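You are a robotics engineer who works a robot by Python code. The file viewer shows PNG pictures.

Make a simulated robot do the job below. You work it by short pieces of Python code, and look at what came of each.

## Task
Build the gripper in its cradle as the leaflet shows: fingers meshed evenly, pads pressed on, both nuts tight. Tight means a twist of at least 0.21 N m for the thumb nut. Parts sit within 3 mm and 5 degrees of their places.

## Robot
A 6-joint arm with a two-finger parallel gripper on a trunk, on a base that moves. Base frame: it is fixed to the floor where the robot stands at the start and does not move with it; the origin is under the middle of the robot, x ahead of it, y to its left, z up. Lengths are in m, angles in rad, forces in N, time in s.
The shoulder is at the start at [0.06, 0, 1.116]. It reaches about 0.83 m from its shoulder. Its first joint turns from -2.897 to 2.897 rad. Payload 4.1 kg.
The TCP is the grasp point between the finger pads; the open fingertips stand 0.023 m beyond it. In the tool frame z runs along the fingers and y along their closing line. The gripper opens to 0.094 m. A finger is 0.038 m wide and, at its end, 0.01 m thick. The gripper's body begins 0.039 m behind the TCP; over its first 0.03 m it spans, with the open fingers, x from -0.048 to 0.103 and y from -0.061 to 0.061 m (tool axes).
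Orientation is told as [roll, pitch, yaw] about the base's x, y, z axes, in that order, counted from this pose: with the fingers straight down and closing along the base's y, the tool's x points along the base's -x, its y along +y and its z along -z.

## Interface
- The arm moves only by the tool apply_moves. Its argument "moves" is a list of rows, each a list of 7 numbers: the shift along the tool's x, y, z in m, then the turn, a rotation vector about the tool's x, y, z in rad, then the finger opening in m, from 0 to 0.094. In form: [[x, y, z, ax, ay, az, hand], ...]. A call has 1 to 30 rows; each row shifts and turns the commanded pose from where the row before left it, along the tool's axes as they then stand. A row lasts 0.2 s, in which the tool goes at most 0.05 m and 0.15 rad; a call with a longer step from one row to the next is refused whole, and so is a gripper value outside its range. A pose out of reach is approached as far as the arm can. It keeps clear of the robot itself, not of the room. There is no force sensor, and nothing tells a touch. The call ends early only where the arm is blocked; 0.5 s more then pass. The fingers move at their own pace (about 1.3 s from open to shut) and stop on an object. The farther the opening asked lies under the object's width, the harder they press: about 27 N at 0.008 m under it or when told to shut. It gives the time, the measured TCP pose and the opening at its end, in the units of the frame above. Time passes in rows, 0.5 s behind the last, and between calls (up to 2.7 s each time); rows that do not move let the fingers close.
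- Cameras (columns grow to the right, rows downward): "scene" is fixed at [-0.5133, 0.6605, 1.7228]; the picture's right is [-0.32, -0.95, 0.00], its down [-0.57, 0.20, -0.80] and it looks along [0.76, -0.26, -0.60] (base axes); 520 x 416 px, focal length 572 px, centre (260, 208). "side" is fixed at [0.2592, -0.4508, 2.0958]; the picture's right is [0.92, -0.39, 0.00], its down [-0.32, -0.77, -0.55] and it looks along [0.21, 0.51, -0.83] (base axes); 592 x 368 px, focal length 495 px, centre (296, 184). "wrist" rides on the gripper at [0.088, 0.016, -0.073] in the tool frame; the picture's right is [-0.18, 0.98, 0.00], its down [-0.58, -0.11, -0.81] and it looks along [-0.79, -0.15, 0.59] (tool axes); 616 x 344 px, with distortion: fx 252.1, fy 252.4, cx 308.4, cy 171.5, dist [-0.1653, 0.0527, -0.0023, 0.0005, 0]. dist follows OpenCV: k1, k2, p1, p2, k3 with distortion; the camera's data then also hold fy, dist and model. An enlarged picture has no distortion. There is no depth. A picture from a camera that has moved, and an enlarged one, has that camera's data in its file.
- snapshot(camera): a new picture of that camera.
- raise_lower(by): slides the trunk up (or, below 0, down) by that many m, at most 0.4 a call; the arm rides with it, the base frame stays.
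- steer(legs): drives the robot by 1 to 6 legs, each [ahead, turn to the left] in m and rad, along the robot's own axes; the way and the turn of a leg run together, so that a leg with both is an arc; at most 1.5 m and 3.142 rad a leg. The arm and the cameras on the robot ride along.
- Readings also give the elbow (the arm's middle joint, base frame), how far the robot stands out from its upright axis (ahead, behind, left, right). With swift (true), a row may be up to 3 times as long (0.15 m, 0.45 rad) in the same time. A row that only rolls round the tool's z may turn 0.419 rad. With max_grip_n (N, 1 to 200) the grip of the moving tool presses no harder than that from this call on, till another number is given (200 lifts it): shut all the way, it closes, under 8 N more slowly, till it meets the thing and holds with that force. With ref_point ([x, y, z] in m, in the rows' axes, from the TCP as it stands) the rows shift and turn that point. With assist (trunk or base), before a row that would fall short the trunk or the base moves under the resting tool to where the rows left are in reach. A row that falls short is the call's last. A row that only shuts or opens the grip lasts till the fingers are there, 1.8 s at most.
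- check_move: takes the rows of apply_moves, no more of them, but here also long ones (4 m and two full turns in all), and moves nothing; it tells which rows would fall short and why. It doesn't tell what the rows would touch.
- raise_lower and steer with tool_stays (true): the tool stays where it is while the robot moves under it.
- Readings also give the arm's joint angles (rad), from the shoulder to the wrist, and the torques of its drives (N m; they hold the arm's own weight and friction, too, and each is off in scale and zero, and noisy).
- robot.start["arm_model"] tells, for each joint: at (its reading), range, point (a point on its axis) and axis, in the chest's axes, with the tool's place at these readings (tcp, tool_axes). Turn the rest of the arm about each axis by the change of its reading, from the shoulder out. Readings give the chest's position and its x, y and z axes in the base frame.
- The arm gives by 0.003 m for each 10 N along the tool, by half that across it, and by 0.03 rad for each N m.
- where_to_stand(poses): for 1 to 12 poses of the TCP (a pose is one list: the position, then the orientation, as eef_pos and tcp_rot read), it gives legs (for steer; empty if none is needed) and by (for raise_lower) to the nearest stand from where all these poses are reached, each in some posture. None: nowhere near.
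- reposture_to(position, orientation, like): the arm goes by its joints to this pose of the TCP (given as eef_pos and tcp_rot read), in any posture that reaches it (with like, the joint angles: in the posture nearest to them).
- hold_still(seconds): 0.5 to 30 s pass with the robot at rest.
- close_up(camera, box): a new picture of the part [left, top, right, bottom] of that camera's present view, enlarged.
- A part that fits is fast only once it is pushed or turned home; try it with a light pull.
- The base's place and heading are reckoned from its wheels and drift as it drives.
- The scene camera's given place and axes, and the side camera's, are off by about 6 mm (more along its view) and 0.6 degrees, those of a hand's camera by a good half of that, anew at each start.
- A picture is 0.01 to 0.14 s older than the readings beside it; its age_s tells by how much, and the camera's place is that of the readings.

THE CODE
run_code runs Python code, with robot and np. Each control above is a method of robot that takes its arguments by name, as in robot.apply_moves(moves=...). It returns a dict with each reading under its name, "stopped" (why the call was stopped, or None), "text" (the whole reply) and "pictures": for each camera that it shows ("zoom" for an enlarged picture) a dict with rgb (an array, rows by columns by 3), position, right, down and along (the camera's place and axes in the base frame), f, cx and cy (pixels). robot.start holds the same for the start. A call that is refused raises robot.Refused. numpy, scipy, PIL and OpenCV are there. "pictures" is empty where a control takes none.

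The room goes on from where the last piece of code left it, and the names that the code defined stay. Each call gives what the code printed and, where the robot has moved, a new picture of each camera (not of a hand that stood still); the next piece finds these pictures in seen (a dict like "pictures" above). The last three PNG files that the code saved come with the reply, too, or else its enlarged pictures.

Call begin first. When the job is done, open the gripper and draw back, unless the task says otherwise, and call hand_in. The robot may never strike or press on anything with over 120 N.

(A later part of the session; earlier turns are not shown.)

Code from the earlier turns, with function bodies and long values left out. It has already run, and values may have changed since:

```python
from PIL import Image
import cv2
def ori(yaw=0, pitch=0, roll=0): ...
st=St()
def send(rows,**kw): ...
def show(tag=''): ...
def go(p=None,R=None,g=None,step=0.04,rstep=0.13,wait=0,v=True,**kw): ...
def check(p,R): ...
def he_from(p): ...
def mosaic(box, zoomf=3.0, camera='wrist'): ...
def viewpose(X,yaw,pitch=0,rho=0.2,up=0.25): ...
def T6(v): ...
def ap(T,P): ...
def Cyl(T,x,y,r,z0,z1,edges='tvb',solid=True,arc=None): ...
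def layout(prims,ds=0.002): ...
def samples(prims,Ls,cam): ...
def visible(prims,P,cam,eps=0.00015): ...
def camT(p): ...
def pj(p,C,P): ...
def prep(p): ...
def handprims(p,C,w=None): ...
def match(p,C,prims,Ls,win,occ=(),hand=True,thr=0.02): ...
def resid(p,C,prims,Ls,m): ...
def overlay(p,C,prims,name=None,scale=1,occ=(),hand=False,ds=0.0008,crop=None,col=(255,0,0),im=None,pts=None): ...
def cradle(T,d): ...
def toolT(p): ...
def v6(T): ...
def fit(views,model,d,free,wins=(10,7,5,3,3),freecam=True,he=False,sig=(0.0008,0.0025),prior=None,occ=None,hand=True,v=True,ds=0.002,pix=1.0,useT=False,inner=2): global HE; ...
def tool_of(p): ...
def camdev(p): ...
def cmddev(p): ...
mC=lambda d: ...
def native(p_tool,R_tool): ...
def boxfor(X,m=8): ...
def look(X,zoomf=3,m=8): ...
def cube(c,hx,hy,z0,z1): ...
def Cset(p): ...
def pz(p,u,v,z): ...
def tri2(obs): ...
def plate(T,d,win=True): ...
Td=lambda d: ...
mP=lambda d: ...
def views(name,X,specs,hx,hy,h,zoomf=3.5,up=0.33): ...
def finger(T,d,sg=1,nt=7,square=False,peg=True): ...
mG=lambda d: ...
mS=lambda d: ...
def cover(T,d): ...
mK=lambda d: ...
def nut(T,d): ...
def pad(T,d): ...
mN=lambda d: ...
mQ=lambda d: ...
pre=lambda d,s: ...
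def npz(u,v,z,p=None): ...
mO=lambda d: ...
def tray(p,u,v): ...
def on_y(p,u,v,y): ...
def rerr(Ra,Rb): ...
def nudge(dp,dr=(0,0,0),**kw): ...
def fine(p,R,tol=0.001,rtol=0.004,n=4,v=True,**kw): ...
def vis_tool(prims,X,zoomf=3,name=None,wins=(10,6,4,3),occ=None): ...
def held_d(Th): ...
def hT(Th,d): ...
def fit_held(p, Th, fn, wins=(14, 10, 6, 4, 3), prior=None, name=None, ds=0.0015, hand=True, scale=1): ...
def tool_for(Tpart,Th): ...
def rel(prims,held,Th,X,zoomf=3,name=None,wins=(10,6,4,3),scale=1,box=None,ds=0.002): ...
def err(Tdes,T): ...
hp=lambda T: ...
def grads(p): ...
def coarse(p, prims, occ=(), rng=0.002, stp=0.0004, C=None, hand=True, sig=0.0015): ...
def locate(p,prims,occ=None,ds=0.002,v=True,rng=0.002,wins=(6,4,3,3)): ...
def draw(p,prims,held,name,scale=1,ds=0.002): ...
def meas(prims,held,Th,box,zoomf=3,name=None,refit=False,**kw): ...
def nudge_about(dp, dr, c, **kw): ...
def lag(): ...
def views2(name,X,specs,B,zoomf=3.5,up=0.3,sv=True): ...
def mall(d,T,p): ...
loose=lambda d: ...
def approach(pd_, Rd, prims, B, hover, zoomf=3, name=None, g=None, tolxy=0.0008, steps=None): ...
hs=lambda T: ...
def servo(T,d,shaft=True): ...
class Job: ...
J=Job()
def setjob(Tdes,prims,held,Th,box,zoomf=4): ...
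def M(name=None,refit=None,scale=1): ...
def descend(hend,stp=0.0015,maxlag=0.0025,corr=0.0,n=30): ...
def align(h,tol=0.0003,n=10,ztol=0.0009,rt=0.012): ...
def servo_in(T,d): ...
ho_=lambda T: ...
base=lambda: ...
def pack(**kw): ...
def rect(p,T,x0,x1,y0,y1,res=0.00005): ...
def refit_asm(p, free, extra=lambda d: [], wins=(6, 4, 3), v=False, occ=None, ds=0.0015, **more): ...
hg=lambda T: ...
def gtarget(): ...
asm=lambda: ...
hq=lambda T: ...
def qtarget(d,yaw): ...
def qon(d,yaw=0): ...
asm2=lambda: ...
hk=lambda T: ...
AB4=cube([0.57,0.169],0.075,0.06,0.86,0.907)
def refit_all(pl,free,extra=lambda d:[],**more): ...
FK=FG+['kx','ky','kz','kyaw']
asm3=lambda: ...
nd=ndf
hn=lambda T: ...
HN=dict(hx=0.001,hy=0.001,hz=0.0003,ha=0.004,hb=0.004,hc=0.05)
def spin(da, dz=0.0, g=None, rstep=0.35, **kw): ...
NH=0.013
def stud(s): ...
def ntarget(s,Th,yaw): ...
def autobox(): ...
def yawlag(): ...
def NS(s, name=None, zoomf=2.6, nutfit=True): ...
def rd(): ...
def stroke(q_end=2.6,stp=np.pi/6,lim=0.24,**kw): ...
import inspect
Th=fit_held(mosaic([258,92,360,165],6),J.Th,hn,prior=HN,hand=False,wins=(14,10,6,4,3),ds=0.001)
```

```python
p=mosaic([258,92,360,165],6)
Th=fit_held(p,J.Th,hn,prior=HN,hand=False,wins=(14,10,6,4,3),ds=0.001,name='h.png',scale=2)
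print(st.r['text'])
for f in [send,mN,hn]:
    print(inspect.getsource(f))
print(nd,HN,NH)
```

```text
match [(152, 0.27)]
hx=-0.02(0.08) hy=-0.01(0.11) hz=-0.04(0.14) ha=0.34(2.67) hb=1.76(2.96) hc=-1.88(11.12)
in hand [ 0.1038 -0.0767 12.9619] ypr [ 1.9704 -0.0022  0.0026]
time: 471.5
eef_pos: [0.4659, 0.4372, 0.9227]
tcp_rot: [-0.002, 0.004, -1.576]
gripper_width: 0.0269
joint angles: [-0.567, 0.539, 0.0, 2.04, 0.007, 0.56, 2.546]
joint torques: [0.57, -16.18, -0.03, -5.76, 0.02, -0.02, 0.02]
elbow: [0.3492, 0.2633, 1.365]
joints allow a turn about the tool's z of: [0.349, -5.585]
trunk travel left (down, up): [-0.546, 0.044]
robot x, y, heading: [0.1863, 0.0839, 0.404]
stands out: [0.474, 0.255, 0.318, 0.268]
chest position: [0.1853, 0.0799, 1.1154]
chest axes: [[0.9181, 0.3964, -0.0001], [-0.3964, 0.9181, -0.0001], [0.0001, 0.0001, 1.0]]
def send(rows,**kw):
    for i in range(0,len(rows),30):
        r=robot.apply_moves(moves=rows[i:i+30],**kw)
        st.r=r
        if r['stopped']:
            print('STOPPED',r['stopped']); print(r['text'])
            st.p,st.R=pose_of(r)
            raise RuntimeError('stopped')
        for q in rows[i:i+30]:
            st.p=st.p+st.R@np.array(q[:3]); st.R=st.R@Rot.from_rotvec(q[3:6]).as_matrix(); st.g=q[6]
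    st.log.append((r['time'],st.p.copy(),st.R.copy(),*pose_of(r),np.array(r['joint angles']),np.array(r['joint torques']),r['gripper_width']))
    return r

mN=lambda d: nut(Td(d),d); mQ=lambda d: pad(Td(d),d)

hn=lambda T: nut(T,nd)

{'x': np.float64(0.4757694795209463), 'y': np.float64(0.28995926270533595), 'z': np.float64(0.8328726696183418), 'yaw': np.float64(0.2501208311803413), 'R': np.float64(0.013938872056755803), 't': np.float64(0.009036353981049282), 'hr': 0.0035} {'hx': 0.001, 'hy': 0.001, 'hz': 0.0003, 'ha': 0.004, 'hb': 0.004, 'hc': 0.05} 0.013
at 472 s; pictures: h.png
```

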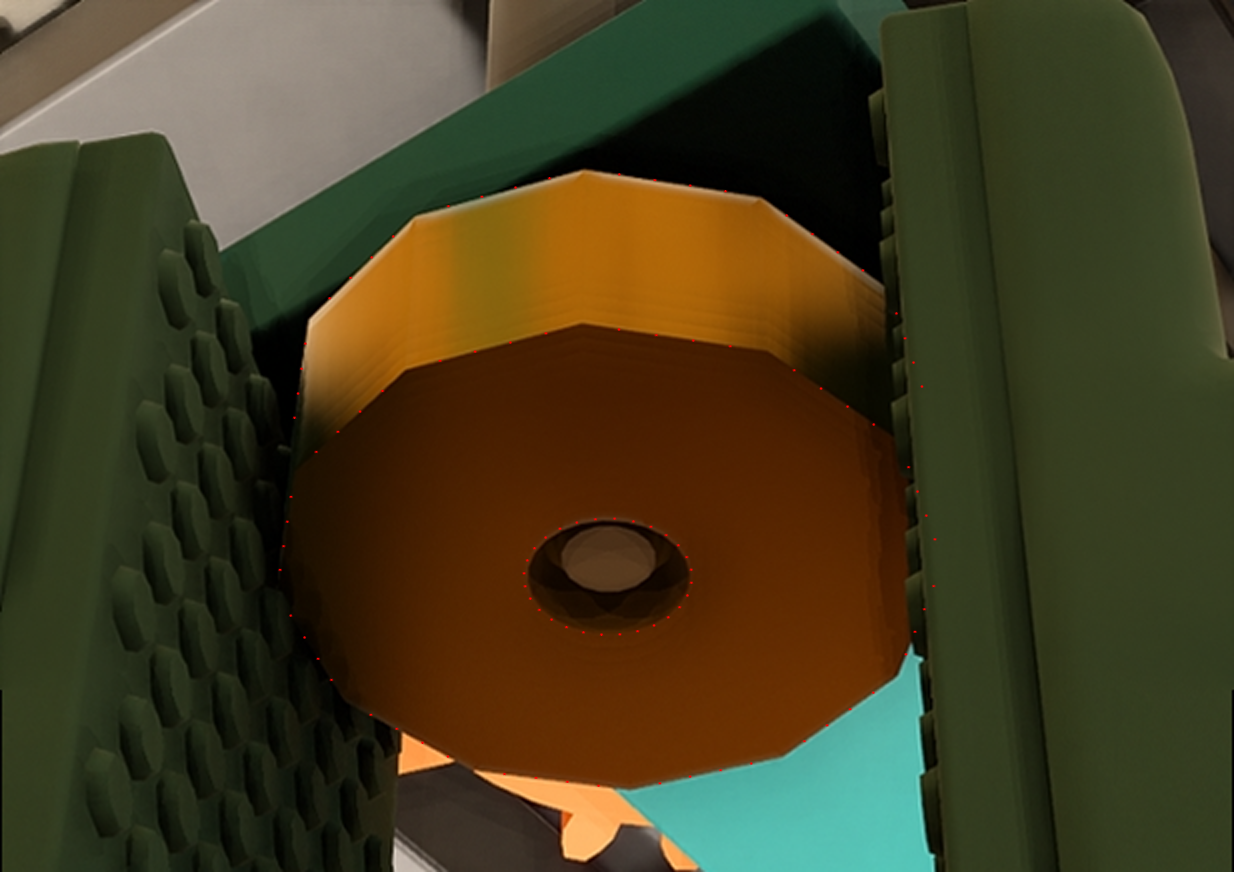

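```python
J.Th=Th
def windback(da=5*np.pi/3):
    go(g=0.037,v=False); go(g=0.037,v=False,wait=1)
    assert st.r['gripper_width']>0.035
    spin(da,rstep=0.4)
def nutfit(wide=True,name=None):
    pr=dict(HN); 
    if wide: pr.update(hx=0.002,hy=0.002,hz=0.002,hc=0.1)
    return fit_held(mosaic([258,92,360,165],6),J.Th,hn,prior=pr,hand=False,wins=(20,14,10,6,4,3),ds=0.001,name=name)
windback()
nudge([0,0,-0.0007])
J.Th=nutfit(name='h.png'); NS(1)
```

```text
match [(153, 0.25)]
hx=1.02(0.07) hy=1.33(0.10) hz=-0.20(0.13) ha=-2.28(2.67) hb=0.79(2.79) hc=-10.30(9.77)
in hand [ 1.7264  0.3428 13.1571] ypr [ 1.9601 -0.0014  0.0003]
q7 -2.681 togo [-0.45  0.11 -2.67] lag [-1.2 -1.2 -4.3] yawlag 0.4 vis 1.0 tau7 0.13 tau2 -14.2 w 0.0366
at 477 s; pictures: scene, wrist, side, h.png
```

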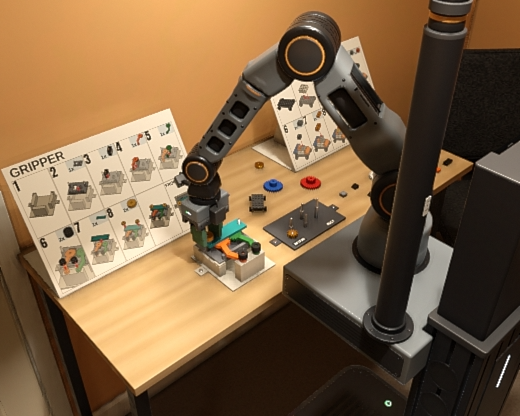

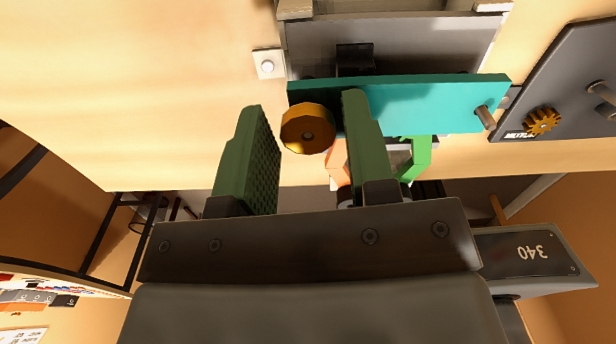

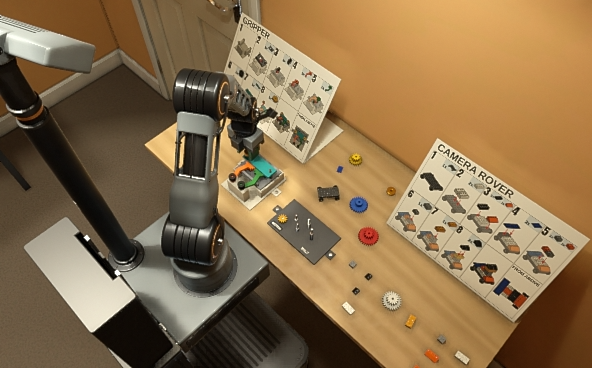

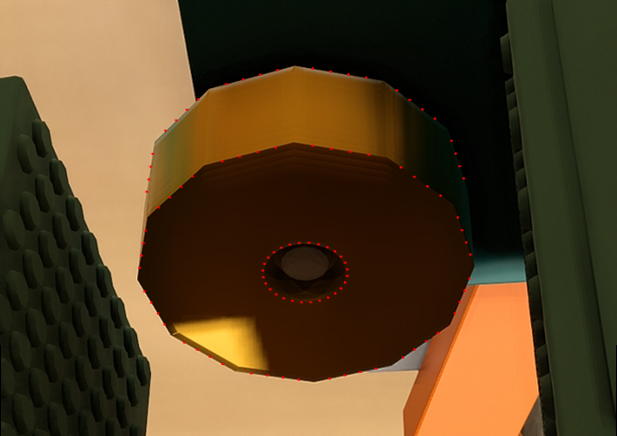

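```python
def centre(zt=0.0125,tol=0.0007,n=5):
    for k in range(n):
        e=J.Th[:3,3]-np.array([0,-0.0001,zt])
        if np.abs(e[:2]).max()<tol and abs(e[2])<0.0009: return True
        nudge(st.R@e*0.8); J.Th=nutfit()
    return False
print(centre()); NS(1)
go(g=0.016,v=False); go(g=0.016,v=False,wait=2); print(rd())
J.Th=nutfit(); NS(1)
ok=stroke()
J.Th=nutfit(name='h.png'); NS(1)
```

```text
match [(153, 0.23)]
hx=-0.53(0.07) hy=-1.35(0.10) hz=0.18(0.13) ha=-0.69(2.65) hb=0.41(2.78) hc=0.20(9.86)
in hand [ 0.2705  0.3617 12.9736] ypr [ 1.9603 -0.0009 -0.0004]
True
q7 -2.681 togo [-0.44  0.07 -2.66] lag [-1.2 -0.8 -3.9] yawlag 0.4 vis 0.9 tau7 0.06 tau2 -14.44 w 0.0366
(0.1, np.float64(0.4), 0.0267)
match [(148, 0.23)]
hx=-0.43(0.09) hy=0.08(0.12) hz=-0.07(0.15) ha=-0.81(2.74) hb=-0.34(2.97) hc=1.04(11.21)
in hand [ 0.1838 -0.0718 13.0394] ypr [ 1.9613 -0.0013 -0.0012]
q7 -2.684 togo [-0.36 -0.01 -2.68] lag [-1.1 -1.1 -3.9] yawlag 0.4 vis -0.8 tau7 0.1 tau2 -14.89 w 0.0267
[(0.16, np.float64(-3.1), 0.0267), (0.13, np.float64(-4.5), 0.0267), (0.15, np.float64(2.1), 0.0267), (0.05, np.float64(-3.4), 0.0267), (0.05, np.float64(-0.8), 0.0267), (0.13, np.float64(-4.2), 0.0267), (0.11, np.float64(-0.6), 0.0267), (0.04, np.float64(-1.0), 0.0267), (-0.01, np.float64(-4.3), 0.0267), (0.07, np.float64(-4.8), 0.0267)]
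match [(154, 0.57)]
hx=-0.20(0.10) hy=-0.20(0.13) hz=-0.26(0.16) ha=5.00(3.04) hb=-0.83(3.07) hc=12.18(12.54)
in hand [-0.0752 -0.1822 13.295 ] ypr [ 1.9735 -0.0021  0.0038]
q7 2.539 togo [-0.9   1.1  -2.39] lag [-0.1 -2.2 -3.9] yawlag -4.8 vis -0.7 tau7 0.07 tau2 -15.23 w 0.0267
at 488 s; pictures: scene, wrist, side, h.png
```

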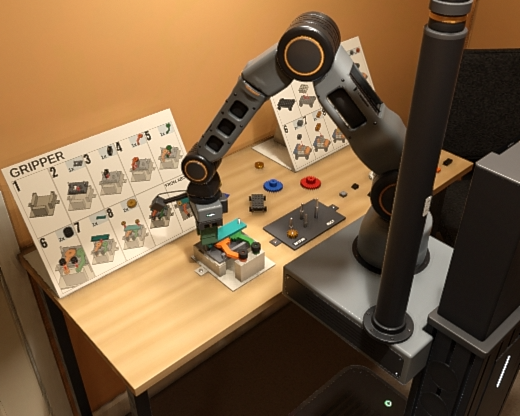

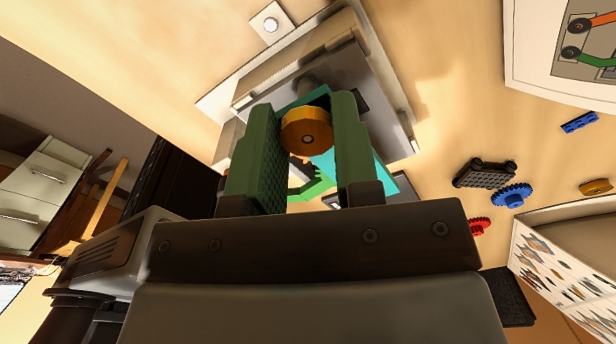

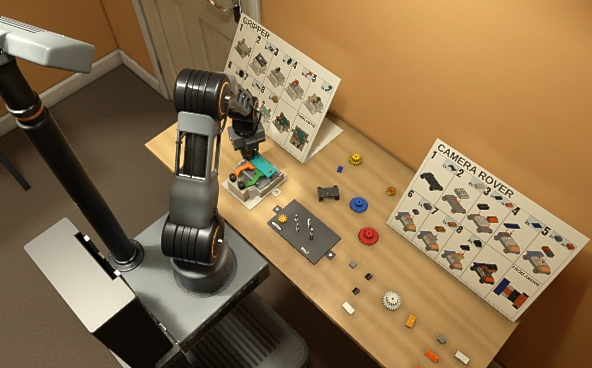

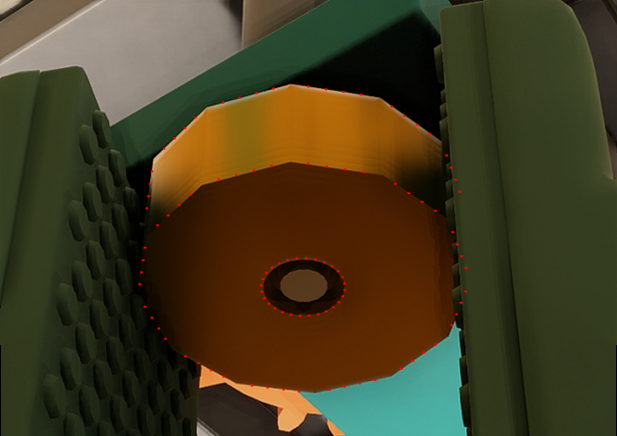

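```python
def cycle(s,dz=-0.0008,stp=np.pi/6,zt=0.0125,da=5*np.pi/3):
    windback(da); nudge([0,0,dz]); J.Th=nutfit(); centre(zt); NS(s)
    go(g=0.016,v=False); go(g=0.016,v=False,wait=2); print(rd())
    J.Th=nutfit(); NS(s)
    ok=stroke(stp=stp)
    J.Th=nutfit(name='h.png'); NS(s,'n1.png')
    return ok
cycle(1)
```

```text
match [(153, 0.24)]
hx=1.09(0.07) hy=0.49(0.10) hz=0.16(0.13) ha=1.33(2.64) hb=1.01(2.79) hc=-1.73(9.87)
in hand [ 0.7977  0.63   13.1296] ypr [ 1.9718 -0.0011  0.0051]
match [(154, 0.24)]
hx=-0.92(0.07) hy=-0.46(0.10) hz=1.09(0.13) ha=0.43(2.62) hb=0.59(2.77) hc=-0.51(9.92)
in hand [ 0.0135 -0.0333 12.0401] ypr [ 1.9713 -0.0005  0.0056]
q7 -2.677 togo [-0.15  0.25 -1.42] lag [-1.8 -0.8 -4.8] yawlag -5.6 vis -6.8 tau7 0.04 tau2 -14.65 w 0.0367
(0.11, np.float64(-5.6), 0.0251)
match [(135, 0.26)]
hx=-0.04(0.10) hy=-0.01(0.13) hz=0.03(0.17) ha=0.10(2.78) hb=0.45(3.10) hc=2.47(12.03)
in hand [-0.0102 -0.0626 12.0118] ypr [ 1.9737 -0.0001  0.0057]
q7 -2.677 togo [-0.1   0.22 -1.35] lag [-1.8 -0.7 -4.9] yawlag -5.6 vis -6.5 tau7 0.11 tau2 -14.83 w 0.0251
[(0.05, np.float64(-0.1), 0.0251), (0.05, np.float64(2.5), 0.0251), (0.1, np.float64(4.1), 0.0251), (0.13, np.float64(-3.3), 0.0251), (0.1, np.float64(3.2), 0.0251), (0.13, np.float64(-0.1), 0.0251), (0.14, np.float64(0.5), 0.0251), (0.09, np.float64(-7.9), 0.0251), (0.12, np.float64(-3.4), 0.0251), (0.12, np.float64(-1.8), 0.0251)]
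match [(135, 0.25)]
hx=-0.08(0.11) hy=-0.04(0.13) hz=-0.13(0.17) ha=0.44(2.79) hb=-1.60(3.06) hc=-3.74(12.05)
in hand [-0.0801 -0.1202 12.1381] ypr [ 1.97   -0.0017  0.0061]
q7 2.541 togo [-0.34  1.   -0.85] lag [-1.5 -1.5 -5.3] yawlag -1.8 vis 0.4 tau7 0.12 tau2 -16.36 w 0.0251
at 504 s; pictures: scene, wrist, side, h.png, n1.png
```

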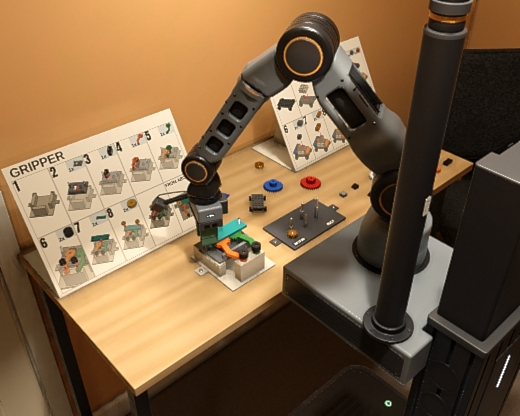

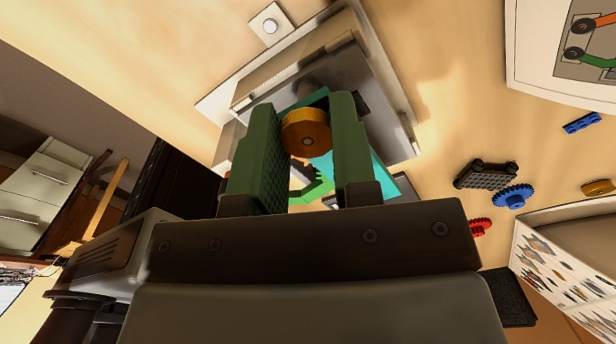

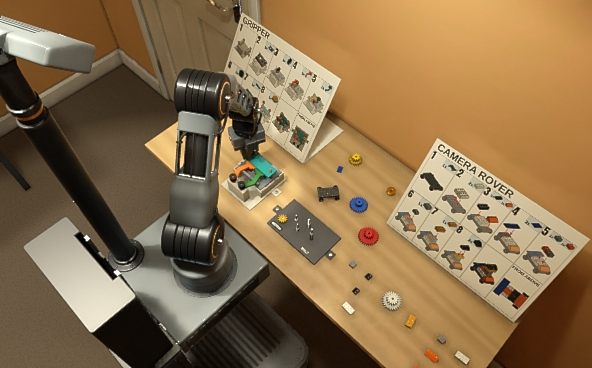

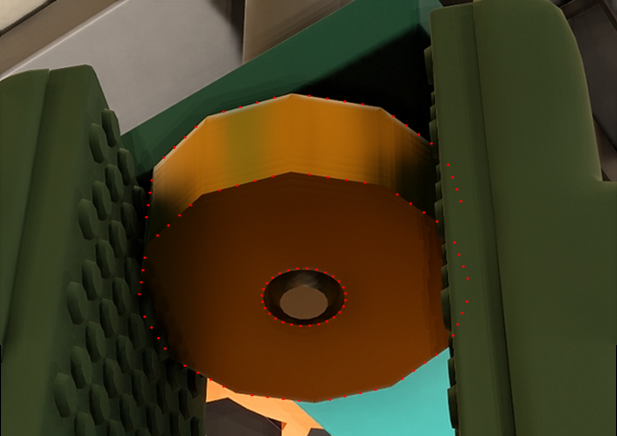

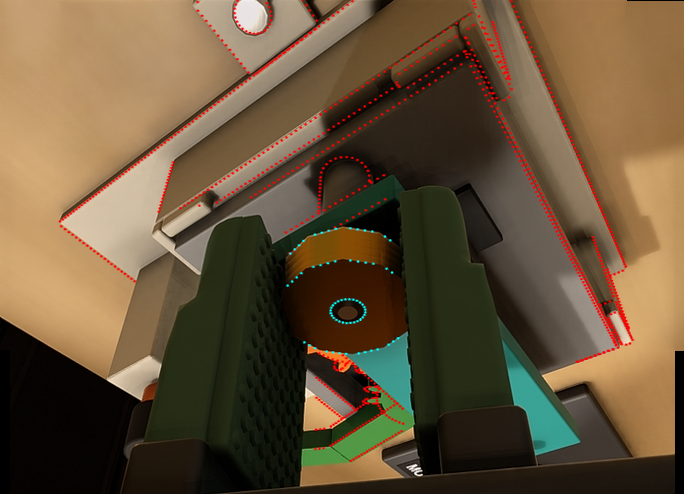

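```python
windback(1.5*np.pi); nudge([0,0,-0.0003]); J.Th=nutfit(); centre(0.0127); NS(1,'n1.png')
```

```text
match [(154, 0.25)]
hx=-0.15(0.08) hy=-0.37(0.11) hz=-1.07(0.13) ha=-2.38(2.71) hb=0.44(2.79) hc=-6.27(10.04)
in hand [-0.4736 -0.1124 13.2137] ypr [ 1.9637 -0.0012  0.0037]
q7 -2.166 togo [-0.43  0.19 -0.89] lag [-1.1 -1.  -3.9] yawlag 1.8 vis -3.6 tau7 0.09 tau2 -15.05 w 0.037
at 510 s; pictures: scene, wrist, side, n1.png
```

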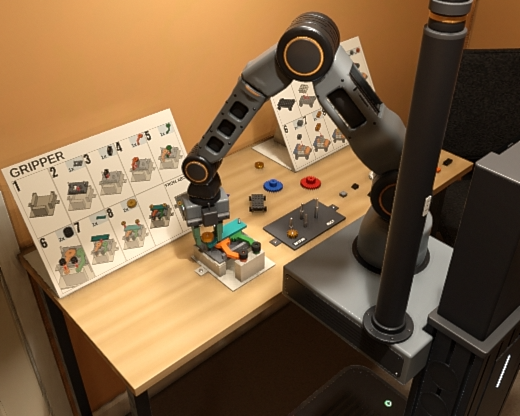

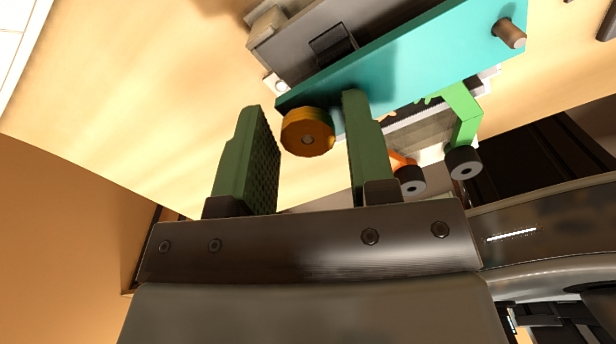

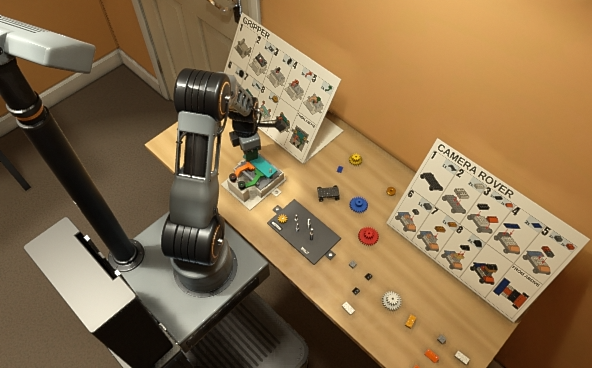

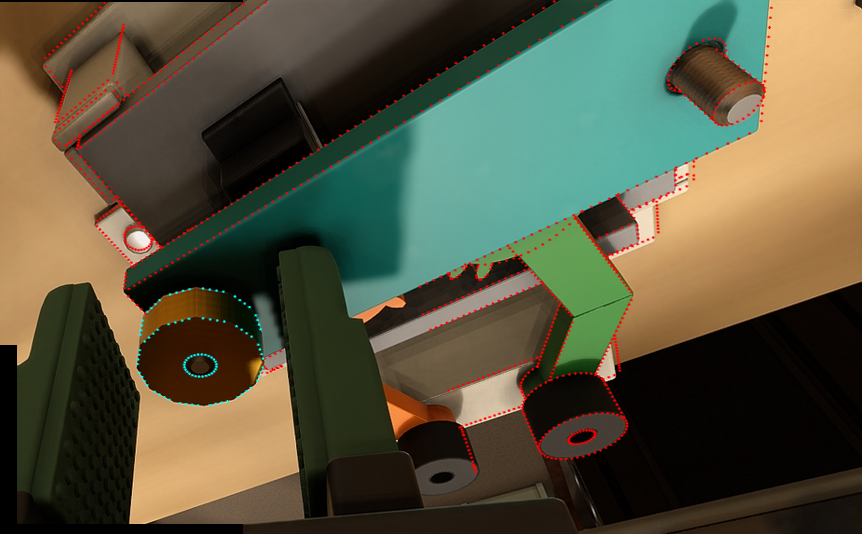

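```python
go(g=0.016,v=False); go(g=0.016,v=False,wait=2); print(rd())
J.Th=nutfit(); NS(1)
def fstroke(q_end=2.6,stp=0.06,lim=0.22,n=200):
    out=[]
    while st.r['joint angles'][6]+stp<q_end+0.05 and len(out)<n:
        spin(-stp); out.append((st.r['joint angles'][6],)+tuple(float(x) for x in rd()))
        if st.r['joint torques'][6]>lim or abs(yawlag())>0.012: print('TORQUE',out[-12:]); return False
    a=np.array(out); print('free: tau',a[:,1].mean(),a[:,1].std(),a[:,1].max(),'lag',a[:,2].mean(),a[:,2].std(),out[-3:]); return True
ok=fstroke()
J.Th=nutfit(name='h.png'); NS(1,'n1.png')
```

```text
(0.07, np.float64(-0.2), 0.0251)
match [(135, 0.25)]
hx=-0.12(0.10) hy=-0.38(0.13) hz=0.52(0.17) ha=-1.51(2.81) hb=0.20(3.05) hc=-0.58(11.77)
in hand [-0.8722 -0.0759 12.696 ] ypr [ 1.9631 -0.001   0.0022]
q7 -2.166 togo [-0.66  0.08 -1.01] lag [-0.5 -1.  -4.3] yawlag -0.2 vis -5.5 tau7 0.07 tau2 -14.99 w 0.0251
TORQUE [(1.375, 0.16, 2.9, 0.0251), (1.436, 0.2, 2.9, 0.0251), (1.489, 0.15, 3.9, 0.0251), (1.543, 0.11, 4.9, 0.0251), (1.613, 0.15, 0.9, 0.0251), (1.665, 0.22, 2.9, 0.0251), (1.728, 0.11, 1.9, 0.0251), (1.785, 0.16, -1.1, 0.0251), (1.841, 0.2, -0.1, 0.0251), (1.904, 0.21, -0.1, 0.0251), (1.97, 0.13, -0.1, 0.0251), (2.03, 0.23, 1.8, 0.0251)]
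match [(135, 0.72)]
hx=-0.15(0.12) hy=-0.15(0.15) hz=-0.23(0.19) ha=4.66(3.08) hb=-2.03(3.21) hc=5.18(13.61)
in hand [-1.0688 -0.1589 12.9314] ypr [ 1.9683 -0.003   0.0069]
q7 2.030 togo [-0.3   0.39 -0.24] lag [-1.6  0.2 -4.8] yawlag 1.8 vis -1.9 tau7 0.23 tau2 -15.09 w 0.0251
at 549 s; pictures: scene, wrist, side, h.png, n1.png
```

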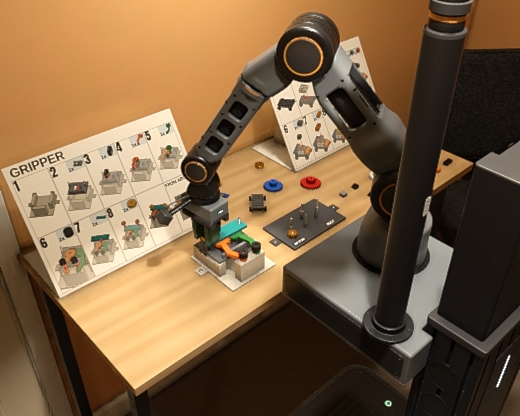

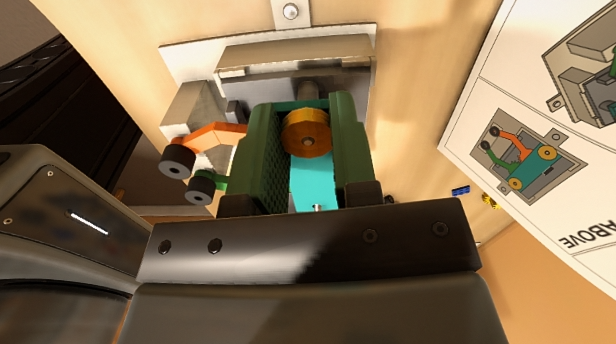

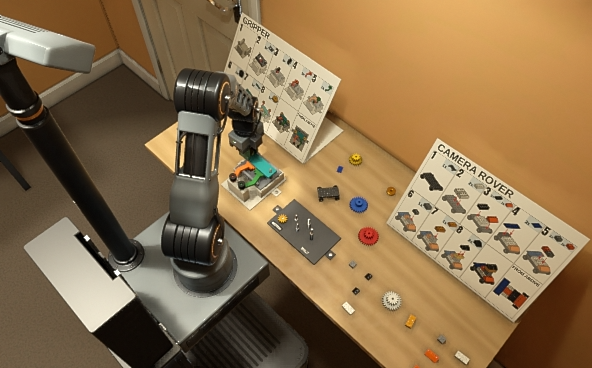

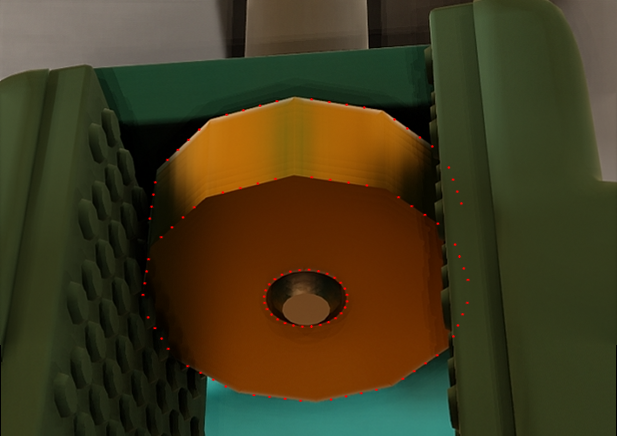

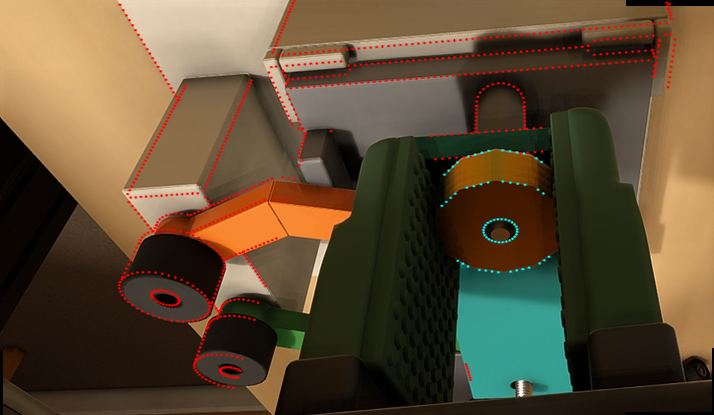

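```python
def tplot(n,name='t.png'):
    L=st.log[-n:]; q=np.array([l[5][6] for l in L]); t=np.array([l[6][6] for l in L]); yl=np.array([rerr(l[4],l[2])[2] for l in L])*1e3
    im=np.full((400,900,3),255,np.uint8)
    X=lambda a:int(450+a*150); Y=lambda v:int(330-v*400)
    for v in np.arange(-0.1,0.81,0.1): cv2.line(im,(0,Y(v)),(900,Y(v)),(220,220,220),1); cv2.putText(im,'%.1f'%v,(0,Y(v)),0,0.4,(0,0,0))
    for a in range(-2,3): cv2.line(im,(X(a),0),(X(a),400),(220,220,220),1)
    for a,v,w in zip(q,t,yl): cv2.circle(im,(X(a),Y(v)),3,(255,0,0),-1); cv2.circle(im,(X(a),Y(w/30)),2,(0,0,255),-1)
    Image.fromarray(im).save(name)
tplot(70)
```

```text
at 549 s; pictures: t.png
```

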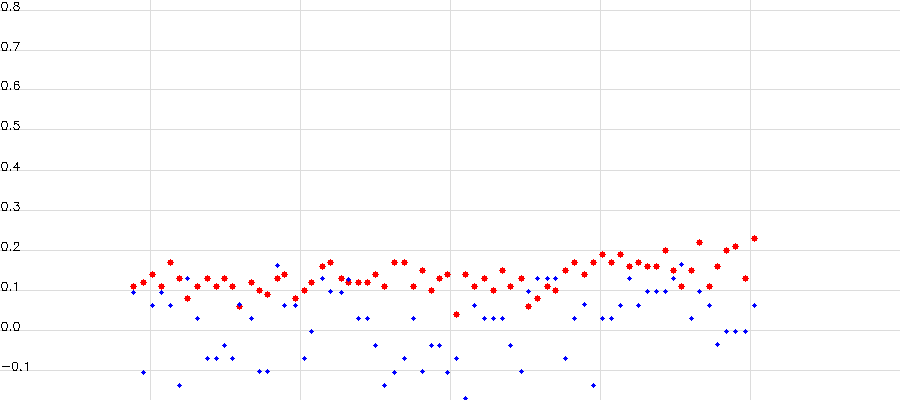

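```python
ok=fstroke(lim=0.33,stp=0.05)
tplot(80)
J.Th=nutfit(); NS(1)
```

```text
free: tau 0.20000000000000004 0.03807886552931955 0.28 lag 4.05 2.5779513830430036 [(2.519, 0.2, 4.9, 0.0251), (2.566, 0.27, 7.9, 0.0251), (2.625, 0.28, 4.9, 0.0251)]
match [(135, 0.34)]
hx=0.02(0.11) hy=0.03(0.14) hz=-0.00(0.17) ha=3.85(2.89) hb=-0.43(3.06) hc=3.71(12.36)
in hand [-1.0327 -0.1479 12.9349] ypr [ 1.972  -0.0035  0.0107]
q7 2.625 togo [-0.32  1.76 -0.85] lag [-1.  -1.5 -4.2] yawlag 4.9 vis 6.7 tau7 0.28 tau2 -16.36 w 0.0251
at 555 s; pictures: scene, wrist, side, t.png
```

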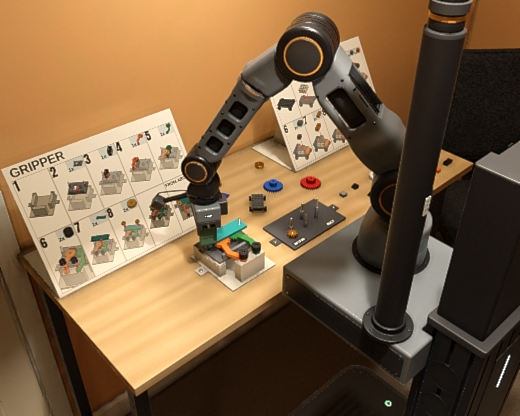

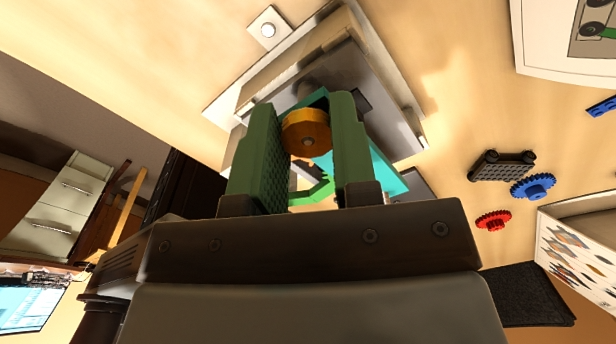

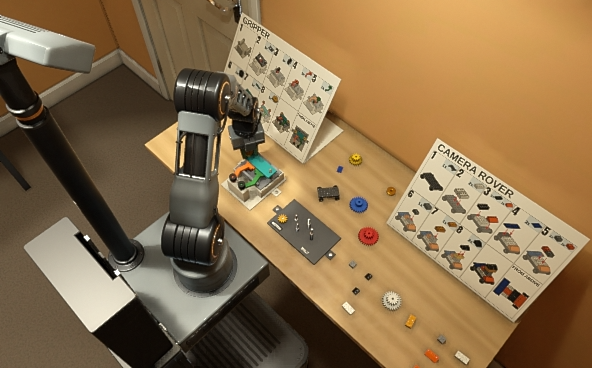

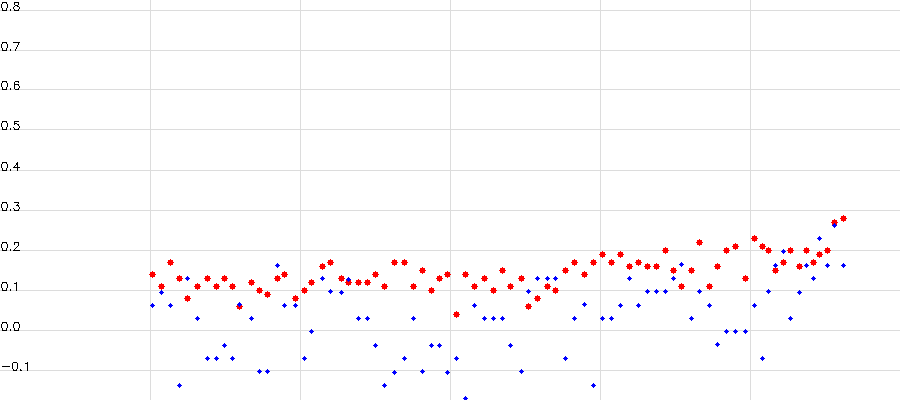

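```python
windback(1.5*np.pi); nudge([0,0,-0.0003]); J.Th=nutfit(); print(centre(0.0125,tol=0.0005,n=8)); NS(1,'n1.png')
```

```text
match [(154, 0.46)]
hx=0.81(0.08) hy=-0.14(0.11) hz=-0.11(0.13) ha=-4.74(2.84) hb=2.26(2.88) hc=0.67(10.47)
in hand [-0.8473  0.6514 13.0409] ypr [ 1.9727 -0.0012  0.006 ]
match [(154, 0.26)]
hx=-0.72(0.08) hy=0.63(0.11) hz=0.04(0.13) ha=-2.69(2.71) hb=1.34(2.82) hc=-0.18(10.14)
in hand [-0.5501 -0.2554 12.9989] ypr [1.9725 0.0001 0.0033]
match [(154, 0.25)]
hx=0.65(0.07) hy=0.76(0.10) hz=0.98(0.13) ha=-1.32(2.66) hb=0.76(2.78) hc=1.13(9.96)
in hand [ 0.4035  0.0461 12.0142] ypr [1.9737 0.0009 0.002 ]
True
q7 -2.068 togo [-0.8   0.05 -0.22] lag [-0.3 -0.4 -4.6] yawlag 0.5 vis -3.1 tau7 0.08 tau2 -14.75 w 0.0372
at 562 s; pictures: scene, wrist, side, n1.png
```

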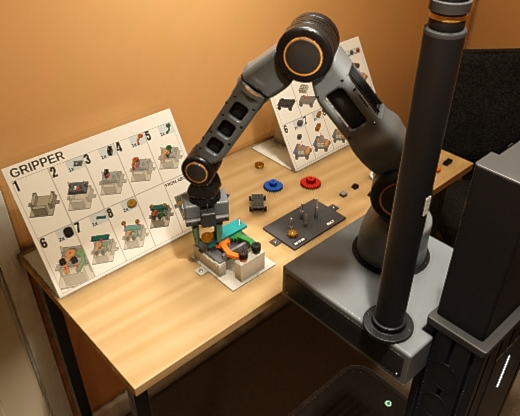

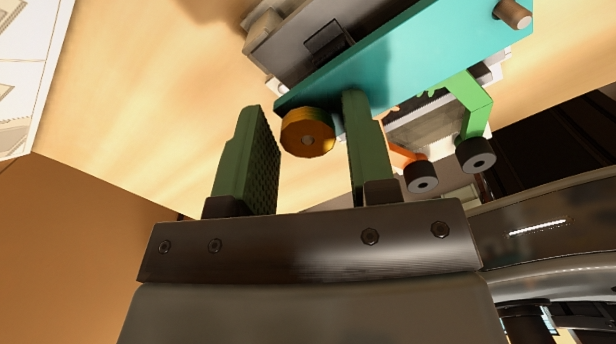

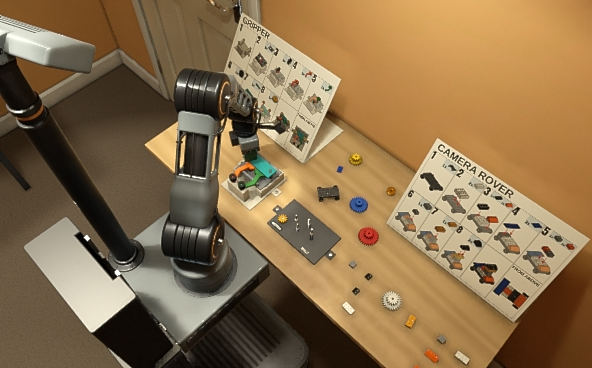

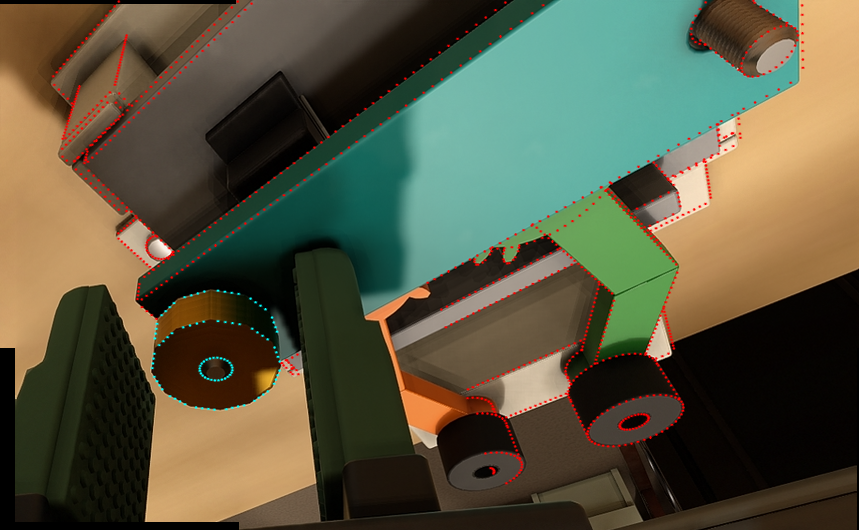

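```python
go(g=0.016,v=False); go(g=0.016,v=False,wait=2); print(rd())
J.Th=nutfit(); NS(1)
def fstroke(q_end=2.6,stp=0.06,lim=0.22,n=200,yl=0.018):
    out=[]
    while st.r['joint angles'][6]+stp<q_end+0.05 and len(out)<n:
        spin(-stp); out.append((st.r['joint angles'][6],)+tuple(float(x) for x in rd()))
        if st.r['joint torques'][6]>lim or abs(yawlag())>yl: print('TORQUE',out[-16:]); return False
    a=np.array(out); print('free: tau',a[:,1].mean(),a[:,1].std(),a[:,1].max(),'lag',a[:,2].mean(),a[:,2].std(),out[-3:]); return True
n0=len(st.log)
ok=fstroke(lim=0.45,stp=0.035,n=30)
tplot(len(st.log)-n0)
J.Th=nutfit(name='h.png'); NS(1,'n1.png')
```

```text
(0.09, np.float64(0.5), 0.0252)
match [(136, 0.26)]
hx=-0.06(0.10) hy=0.18(0.13) hz=0.15(0.17) ha=-0.89(2.79) hb=-0.02(3.08) hc=-0.24(12.05)
in hand [ 0.5412 -0.0798 11.8623] ypr [1.9734 0.0009 0.0011]
q7 -2.068 togo [-1.01 -0.03 -0.35] lag [-0.2 -0.4 -4.6] yawlag 0.5 vis -4.1 tau7 0.09 tau2 -15.09 w 0.0252
free: tau 0.31333333333333335 0.04880801391392834 0.4 lag 5.46 2.617708921939183 [(-1.098, 0.28, 2.5, 0.0252), (-1.065, 0.31, 3.5, 0.0252), (-1.033, 0.4, 3.5, 0.0252)]
match [(132, 0.51)]
hx=0.12(0.10) hy=0.10(0.13) hz=0.18(0.17) ha=-0.13(3.09) hb=0.08(3.28) hc=18.69(13.03)
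in hand [ 0.685  -0.0091 11.6828] ypr [1.9921 0.0009 0.001 ]
q7 -1.033 togo [-0.76  0.35 -0.63] lag [ 0.  -0.3 -4.5] yawlag 3.5 vis -0.0 tau7 0.4 tau2 -15.61 w 0.0252
at 578 s; pictures: scene, wrist, side, t.png, h.png, n1.png
```

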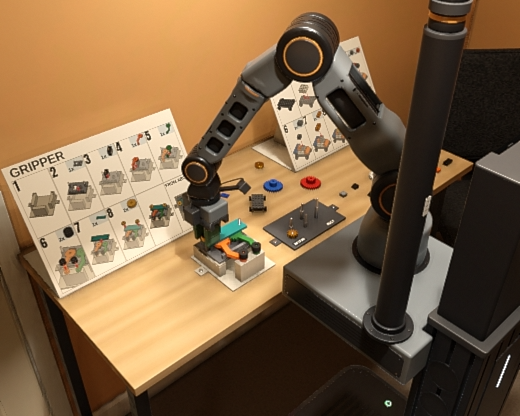

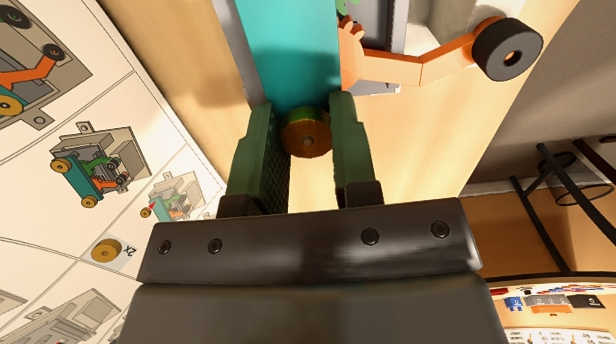

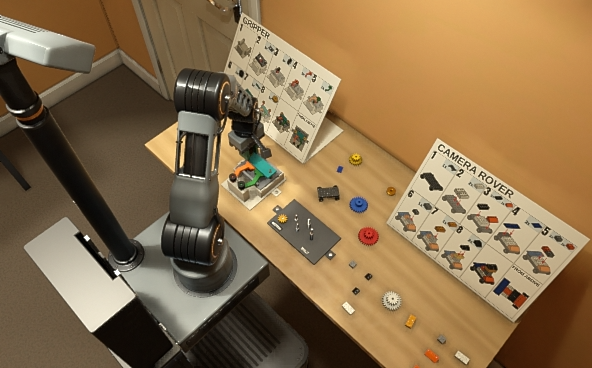

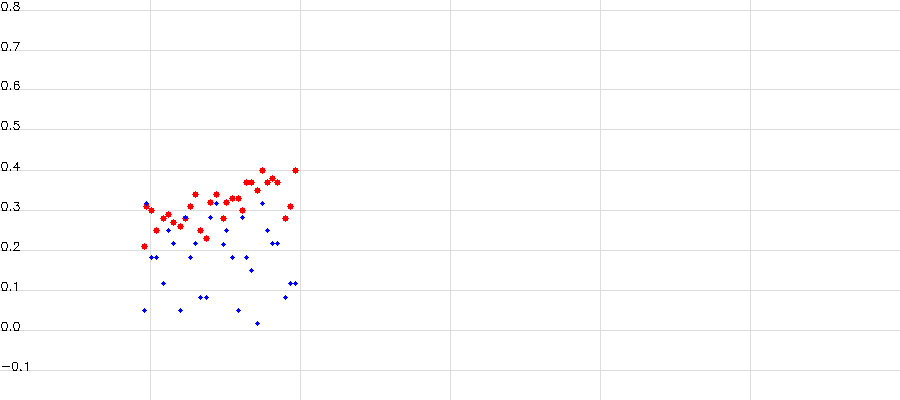

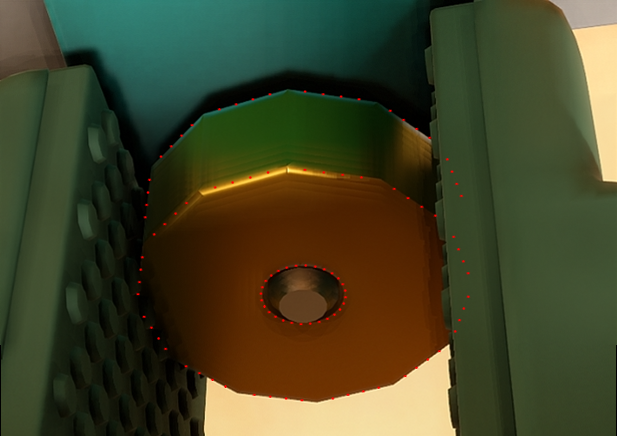

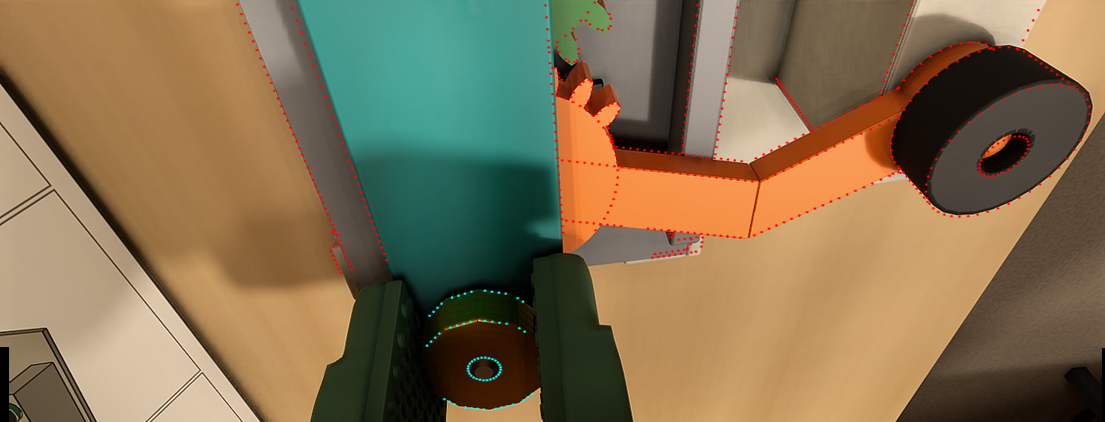

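```python
ok=fstroke(lim=0.55,stp=0.035,n=26,yl=0.022)
tplot(len(st.log)-n0)
J.Th=nutfit(name='h.png'); NS(1)
print([ (l[6][6]) for l in st.log[-10:]])
```

```text
free: tau 0.4169230769230769 0.05194444004964348 0.5 lag 6.423076923076923 3.2572177476523274 [(-0.192, 0.33, 2.5, 0.0264), (-0.159, 0.37, 3.5, 0.0266), (-0.124, 0.39, 1.5, 0.0267)]
match [(149, 1.02)]
hx=-0.87(0.11) hy=-1.55(0.16) hz=-0.32(0.20) ha=0.74(3.22) hb=-0.53(3.36) hc=26.08(16.20)
in hand [-1.0832 -0.1734 12.0016] ypr [2.0182 0.0004 0.0017]
q7 -0.124 togo [-0.28 -0.31 -0.56] lag [-1.4 -0.8 -4.3] yawlag 1.5 vis 2.0 tau7 0.39 tau2 -15.04 w 0.0267
[np.float64(0.44), np.float64(0.3), np.float64(0.47), np.float64(0.44), np.float64(0.42), np.float64(0.42), np.float64(0.35), np.float64(0.33), np.float64(0.37), np.float64(0.39)]
at 590 s; pictures: scene, wrist, side, t.png, h.png
```

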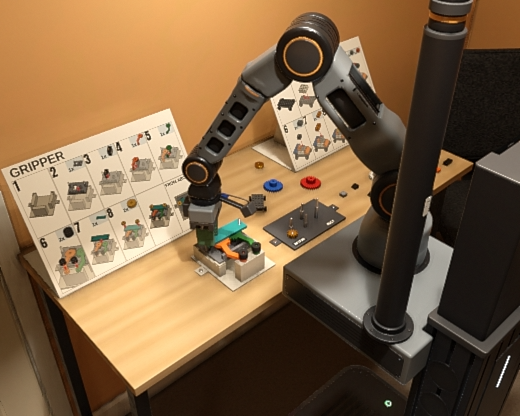

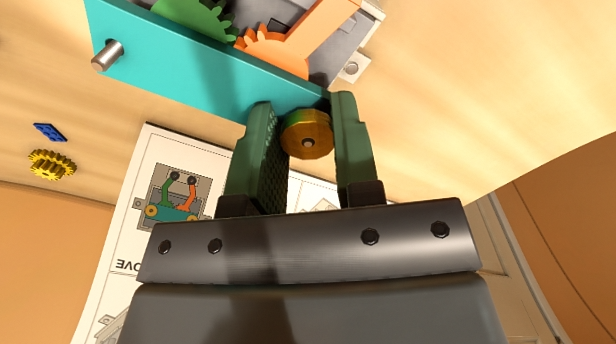

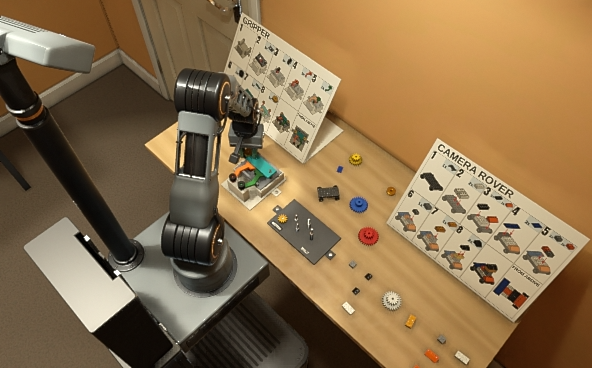

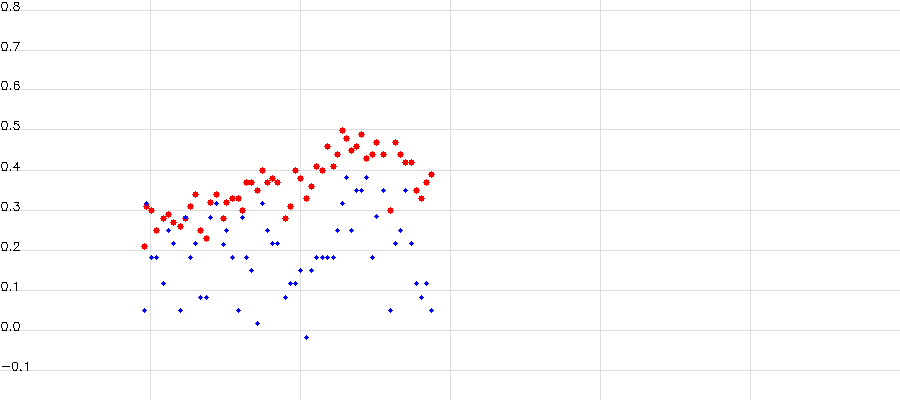

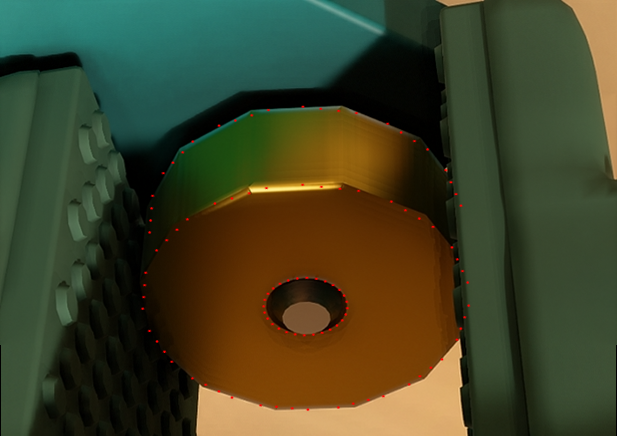

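```python
go(g=0.040,v=False); go(g=0.040,v=False,wait=1); print(rd())
nudge([0,0,0.09],step=0.02)
show()
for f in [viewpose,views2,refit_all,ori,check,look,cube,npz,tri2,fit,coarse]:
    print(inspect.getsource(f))
print(FK,AB4)
```

```text
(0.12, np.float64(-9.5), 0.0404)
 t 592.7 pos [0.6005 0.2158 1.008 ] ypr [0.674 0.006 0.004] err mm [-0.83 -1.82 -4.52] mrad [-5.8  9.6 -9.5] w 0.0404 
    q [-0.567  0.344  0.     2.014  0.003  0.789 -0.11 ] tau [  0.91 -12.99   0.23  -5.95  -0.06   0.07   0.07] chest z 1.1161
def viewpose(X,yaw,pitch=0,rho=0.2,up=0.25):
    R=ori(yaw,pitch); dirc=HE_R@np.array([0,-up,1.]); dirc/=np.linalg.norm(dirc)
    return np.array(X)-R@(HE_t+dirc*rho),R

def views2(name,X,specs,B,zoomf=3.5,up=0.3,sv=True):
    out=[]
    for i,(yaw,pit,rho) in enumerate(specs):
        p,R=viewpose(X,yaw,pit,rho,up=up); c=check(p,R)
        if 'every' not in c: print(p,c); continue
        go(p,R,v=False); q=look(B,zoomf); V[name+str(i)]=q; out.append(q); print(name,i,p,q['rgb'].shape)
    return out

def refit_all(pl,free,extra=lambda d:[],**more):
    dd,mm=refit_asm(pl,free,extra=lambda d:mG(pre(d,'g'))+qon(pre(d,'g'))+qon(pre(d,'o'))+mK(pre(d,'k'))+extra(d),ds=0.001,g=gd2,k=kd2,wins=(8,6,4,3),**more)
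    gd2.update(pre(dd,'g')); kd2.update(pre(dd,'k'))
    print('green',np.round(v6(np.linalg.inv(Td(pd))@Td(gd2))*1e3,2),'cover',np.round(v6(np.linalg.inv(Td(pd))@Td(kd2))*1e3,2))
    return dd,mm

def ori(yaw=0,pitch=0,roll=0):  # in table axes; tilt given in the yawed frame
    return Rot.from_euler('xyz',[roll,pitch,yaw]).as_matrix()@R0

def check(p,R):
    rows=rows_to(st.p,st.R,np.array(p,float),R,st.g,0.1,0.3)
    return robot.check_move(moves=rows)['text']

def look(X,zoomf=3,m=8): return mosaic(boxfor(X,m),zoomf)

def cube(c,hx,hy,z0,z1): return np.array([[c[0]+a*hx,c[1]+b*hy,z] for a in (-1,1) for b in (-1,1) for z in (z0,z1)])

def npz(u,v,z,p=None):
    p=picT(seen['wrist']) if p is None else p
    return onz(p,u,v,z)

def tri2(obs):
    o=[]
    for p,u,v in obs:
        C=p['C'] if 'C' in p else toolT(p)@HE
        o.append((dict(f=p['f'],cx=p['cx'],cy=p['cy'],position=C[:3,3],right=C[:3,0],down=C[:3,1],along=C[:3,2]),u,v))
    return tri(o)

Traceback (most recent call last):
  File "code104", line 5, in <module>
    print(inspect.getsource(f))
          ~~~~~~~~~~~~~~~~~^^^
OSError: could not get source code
at 593 s; pictures: scene, wrist, side
```

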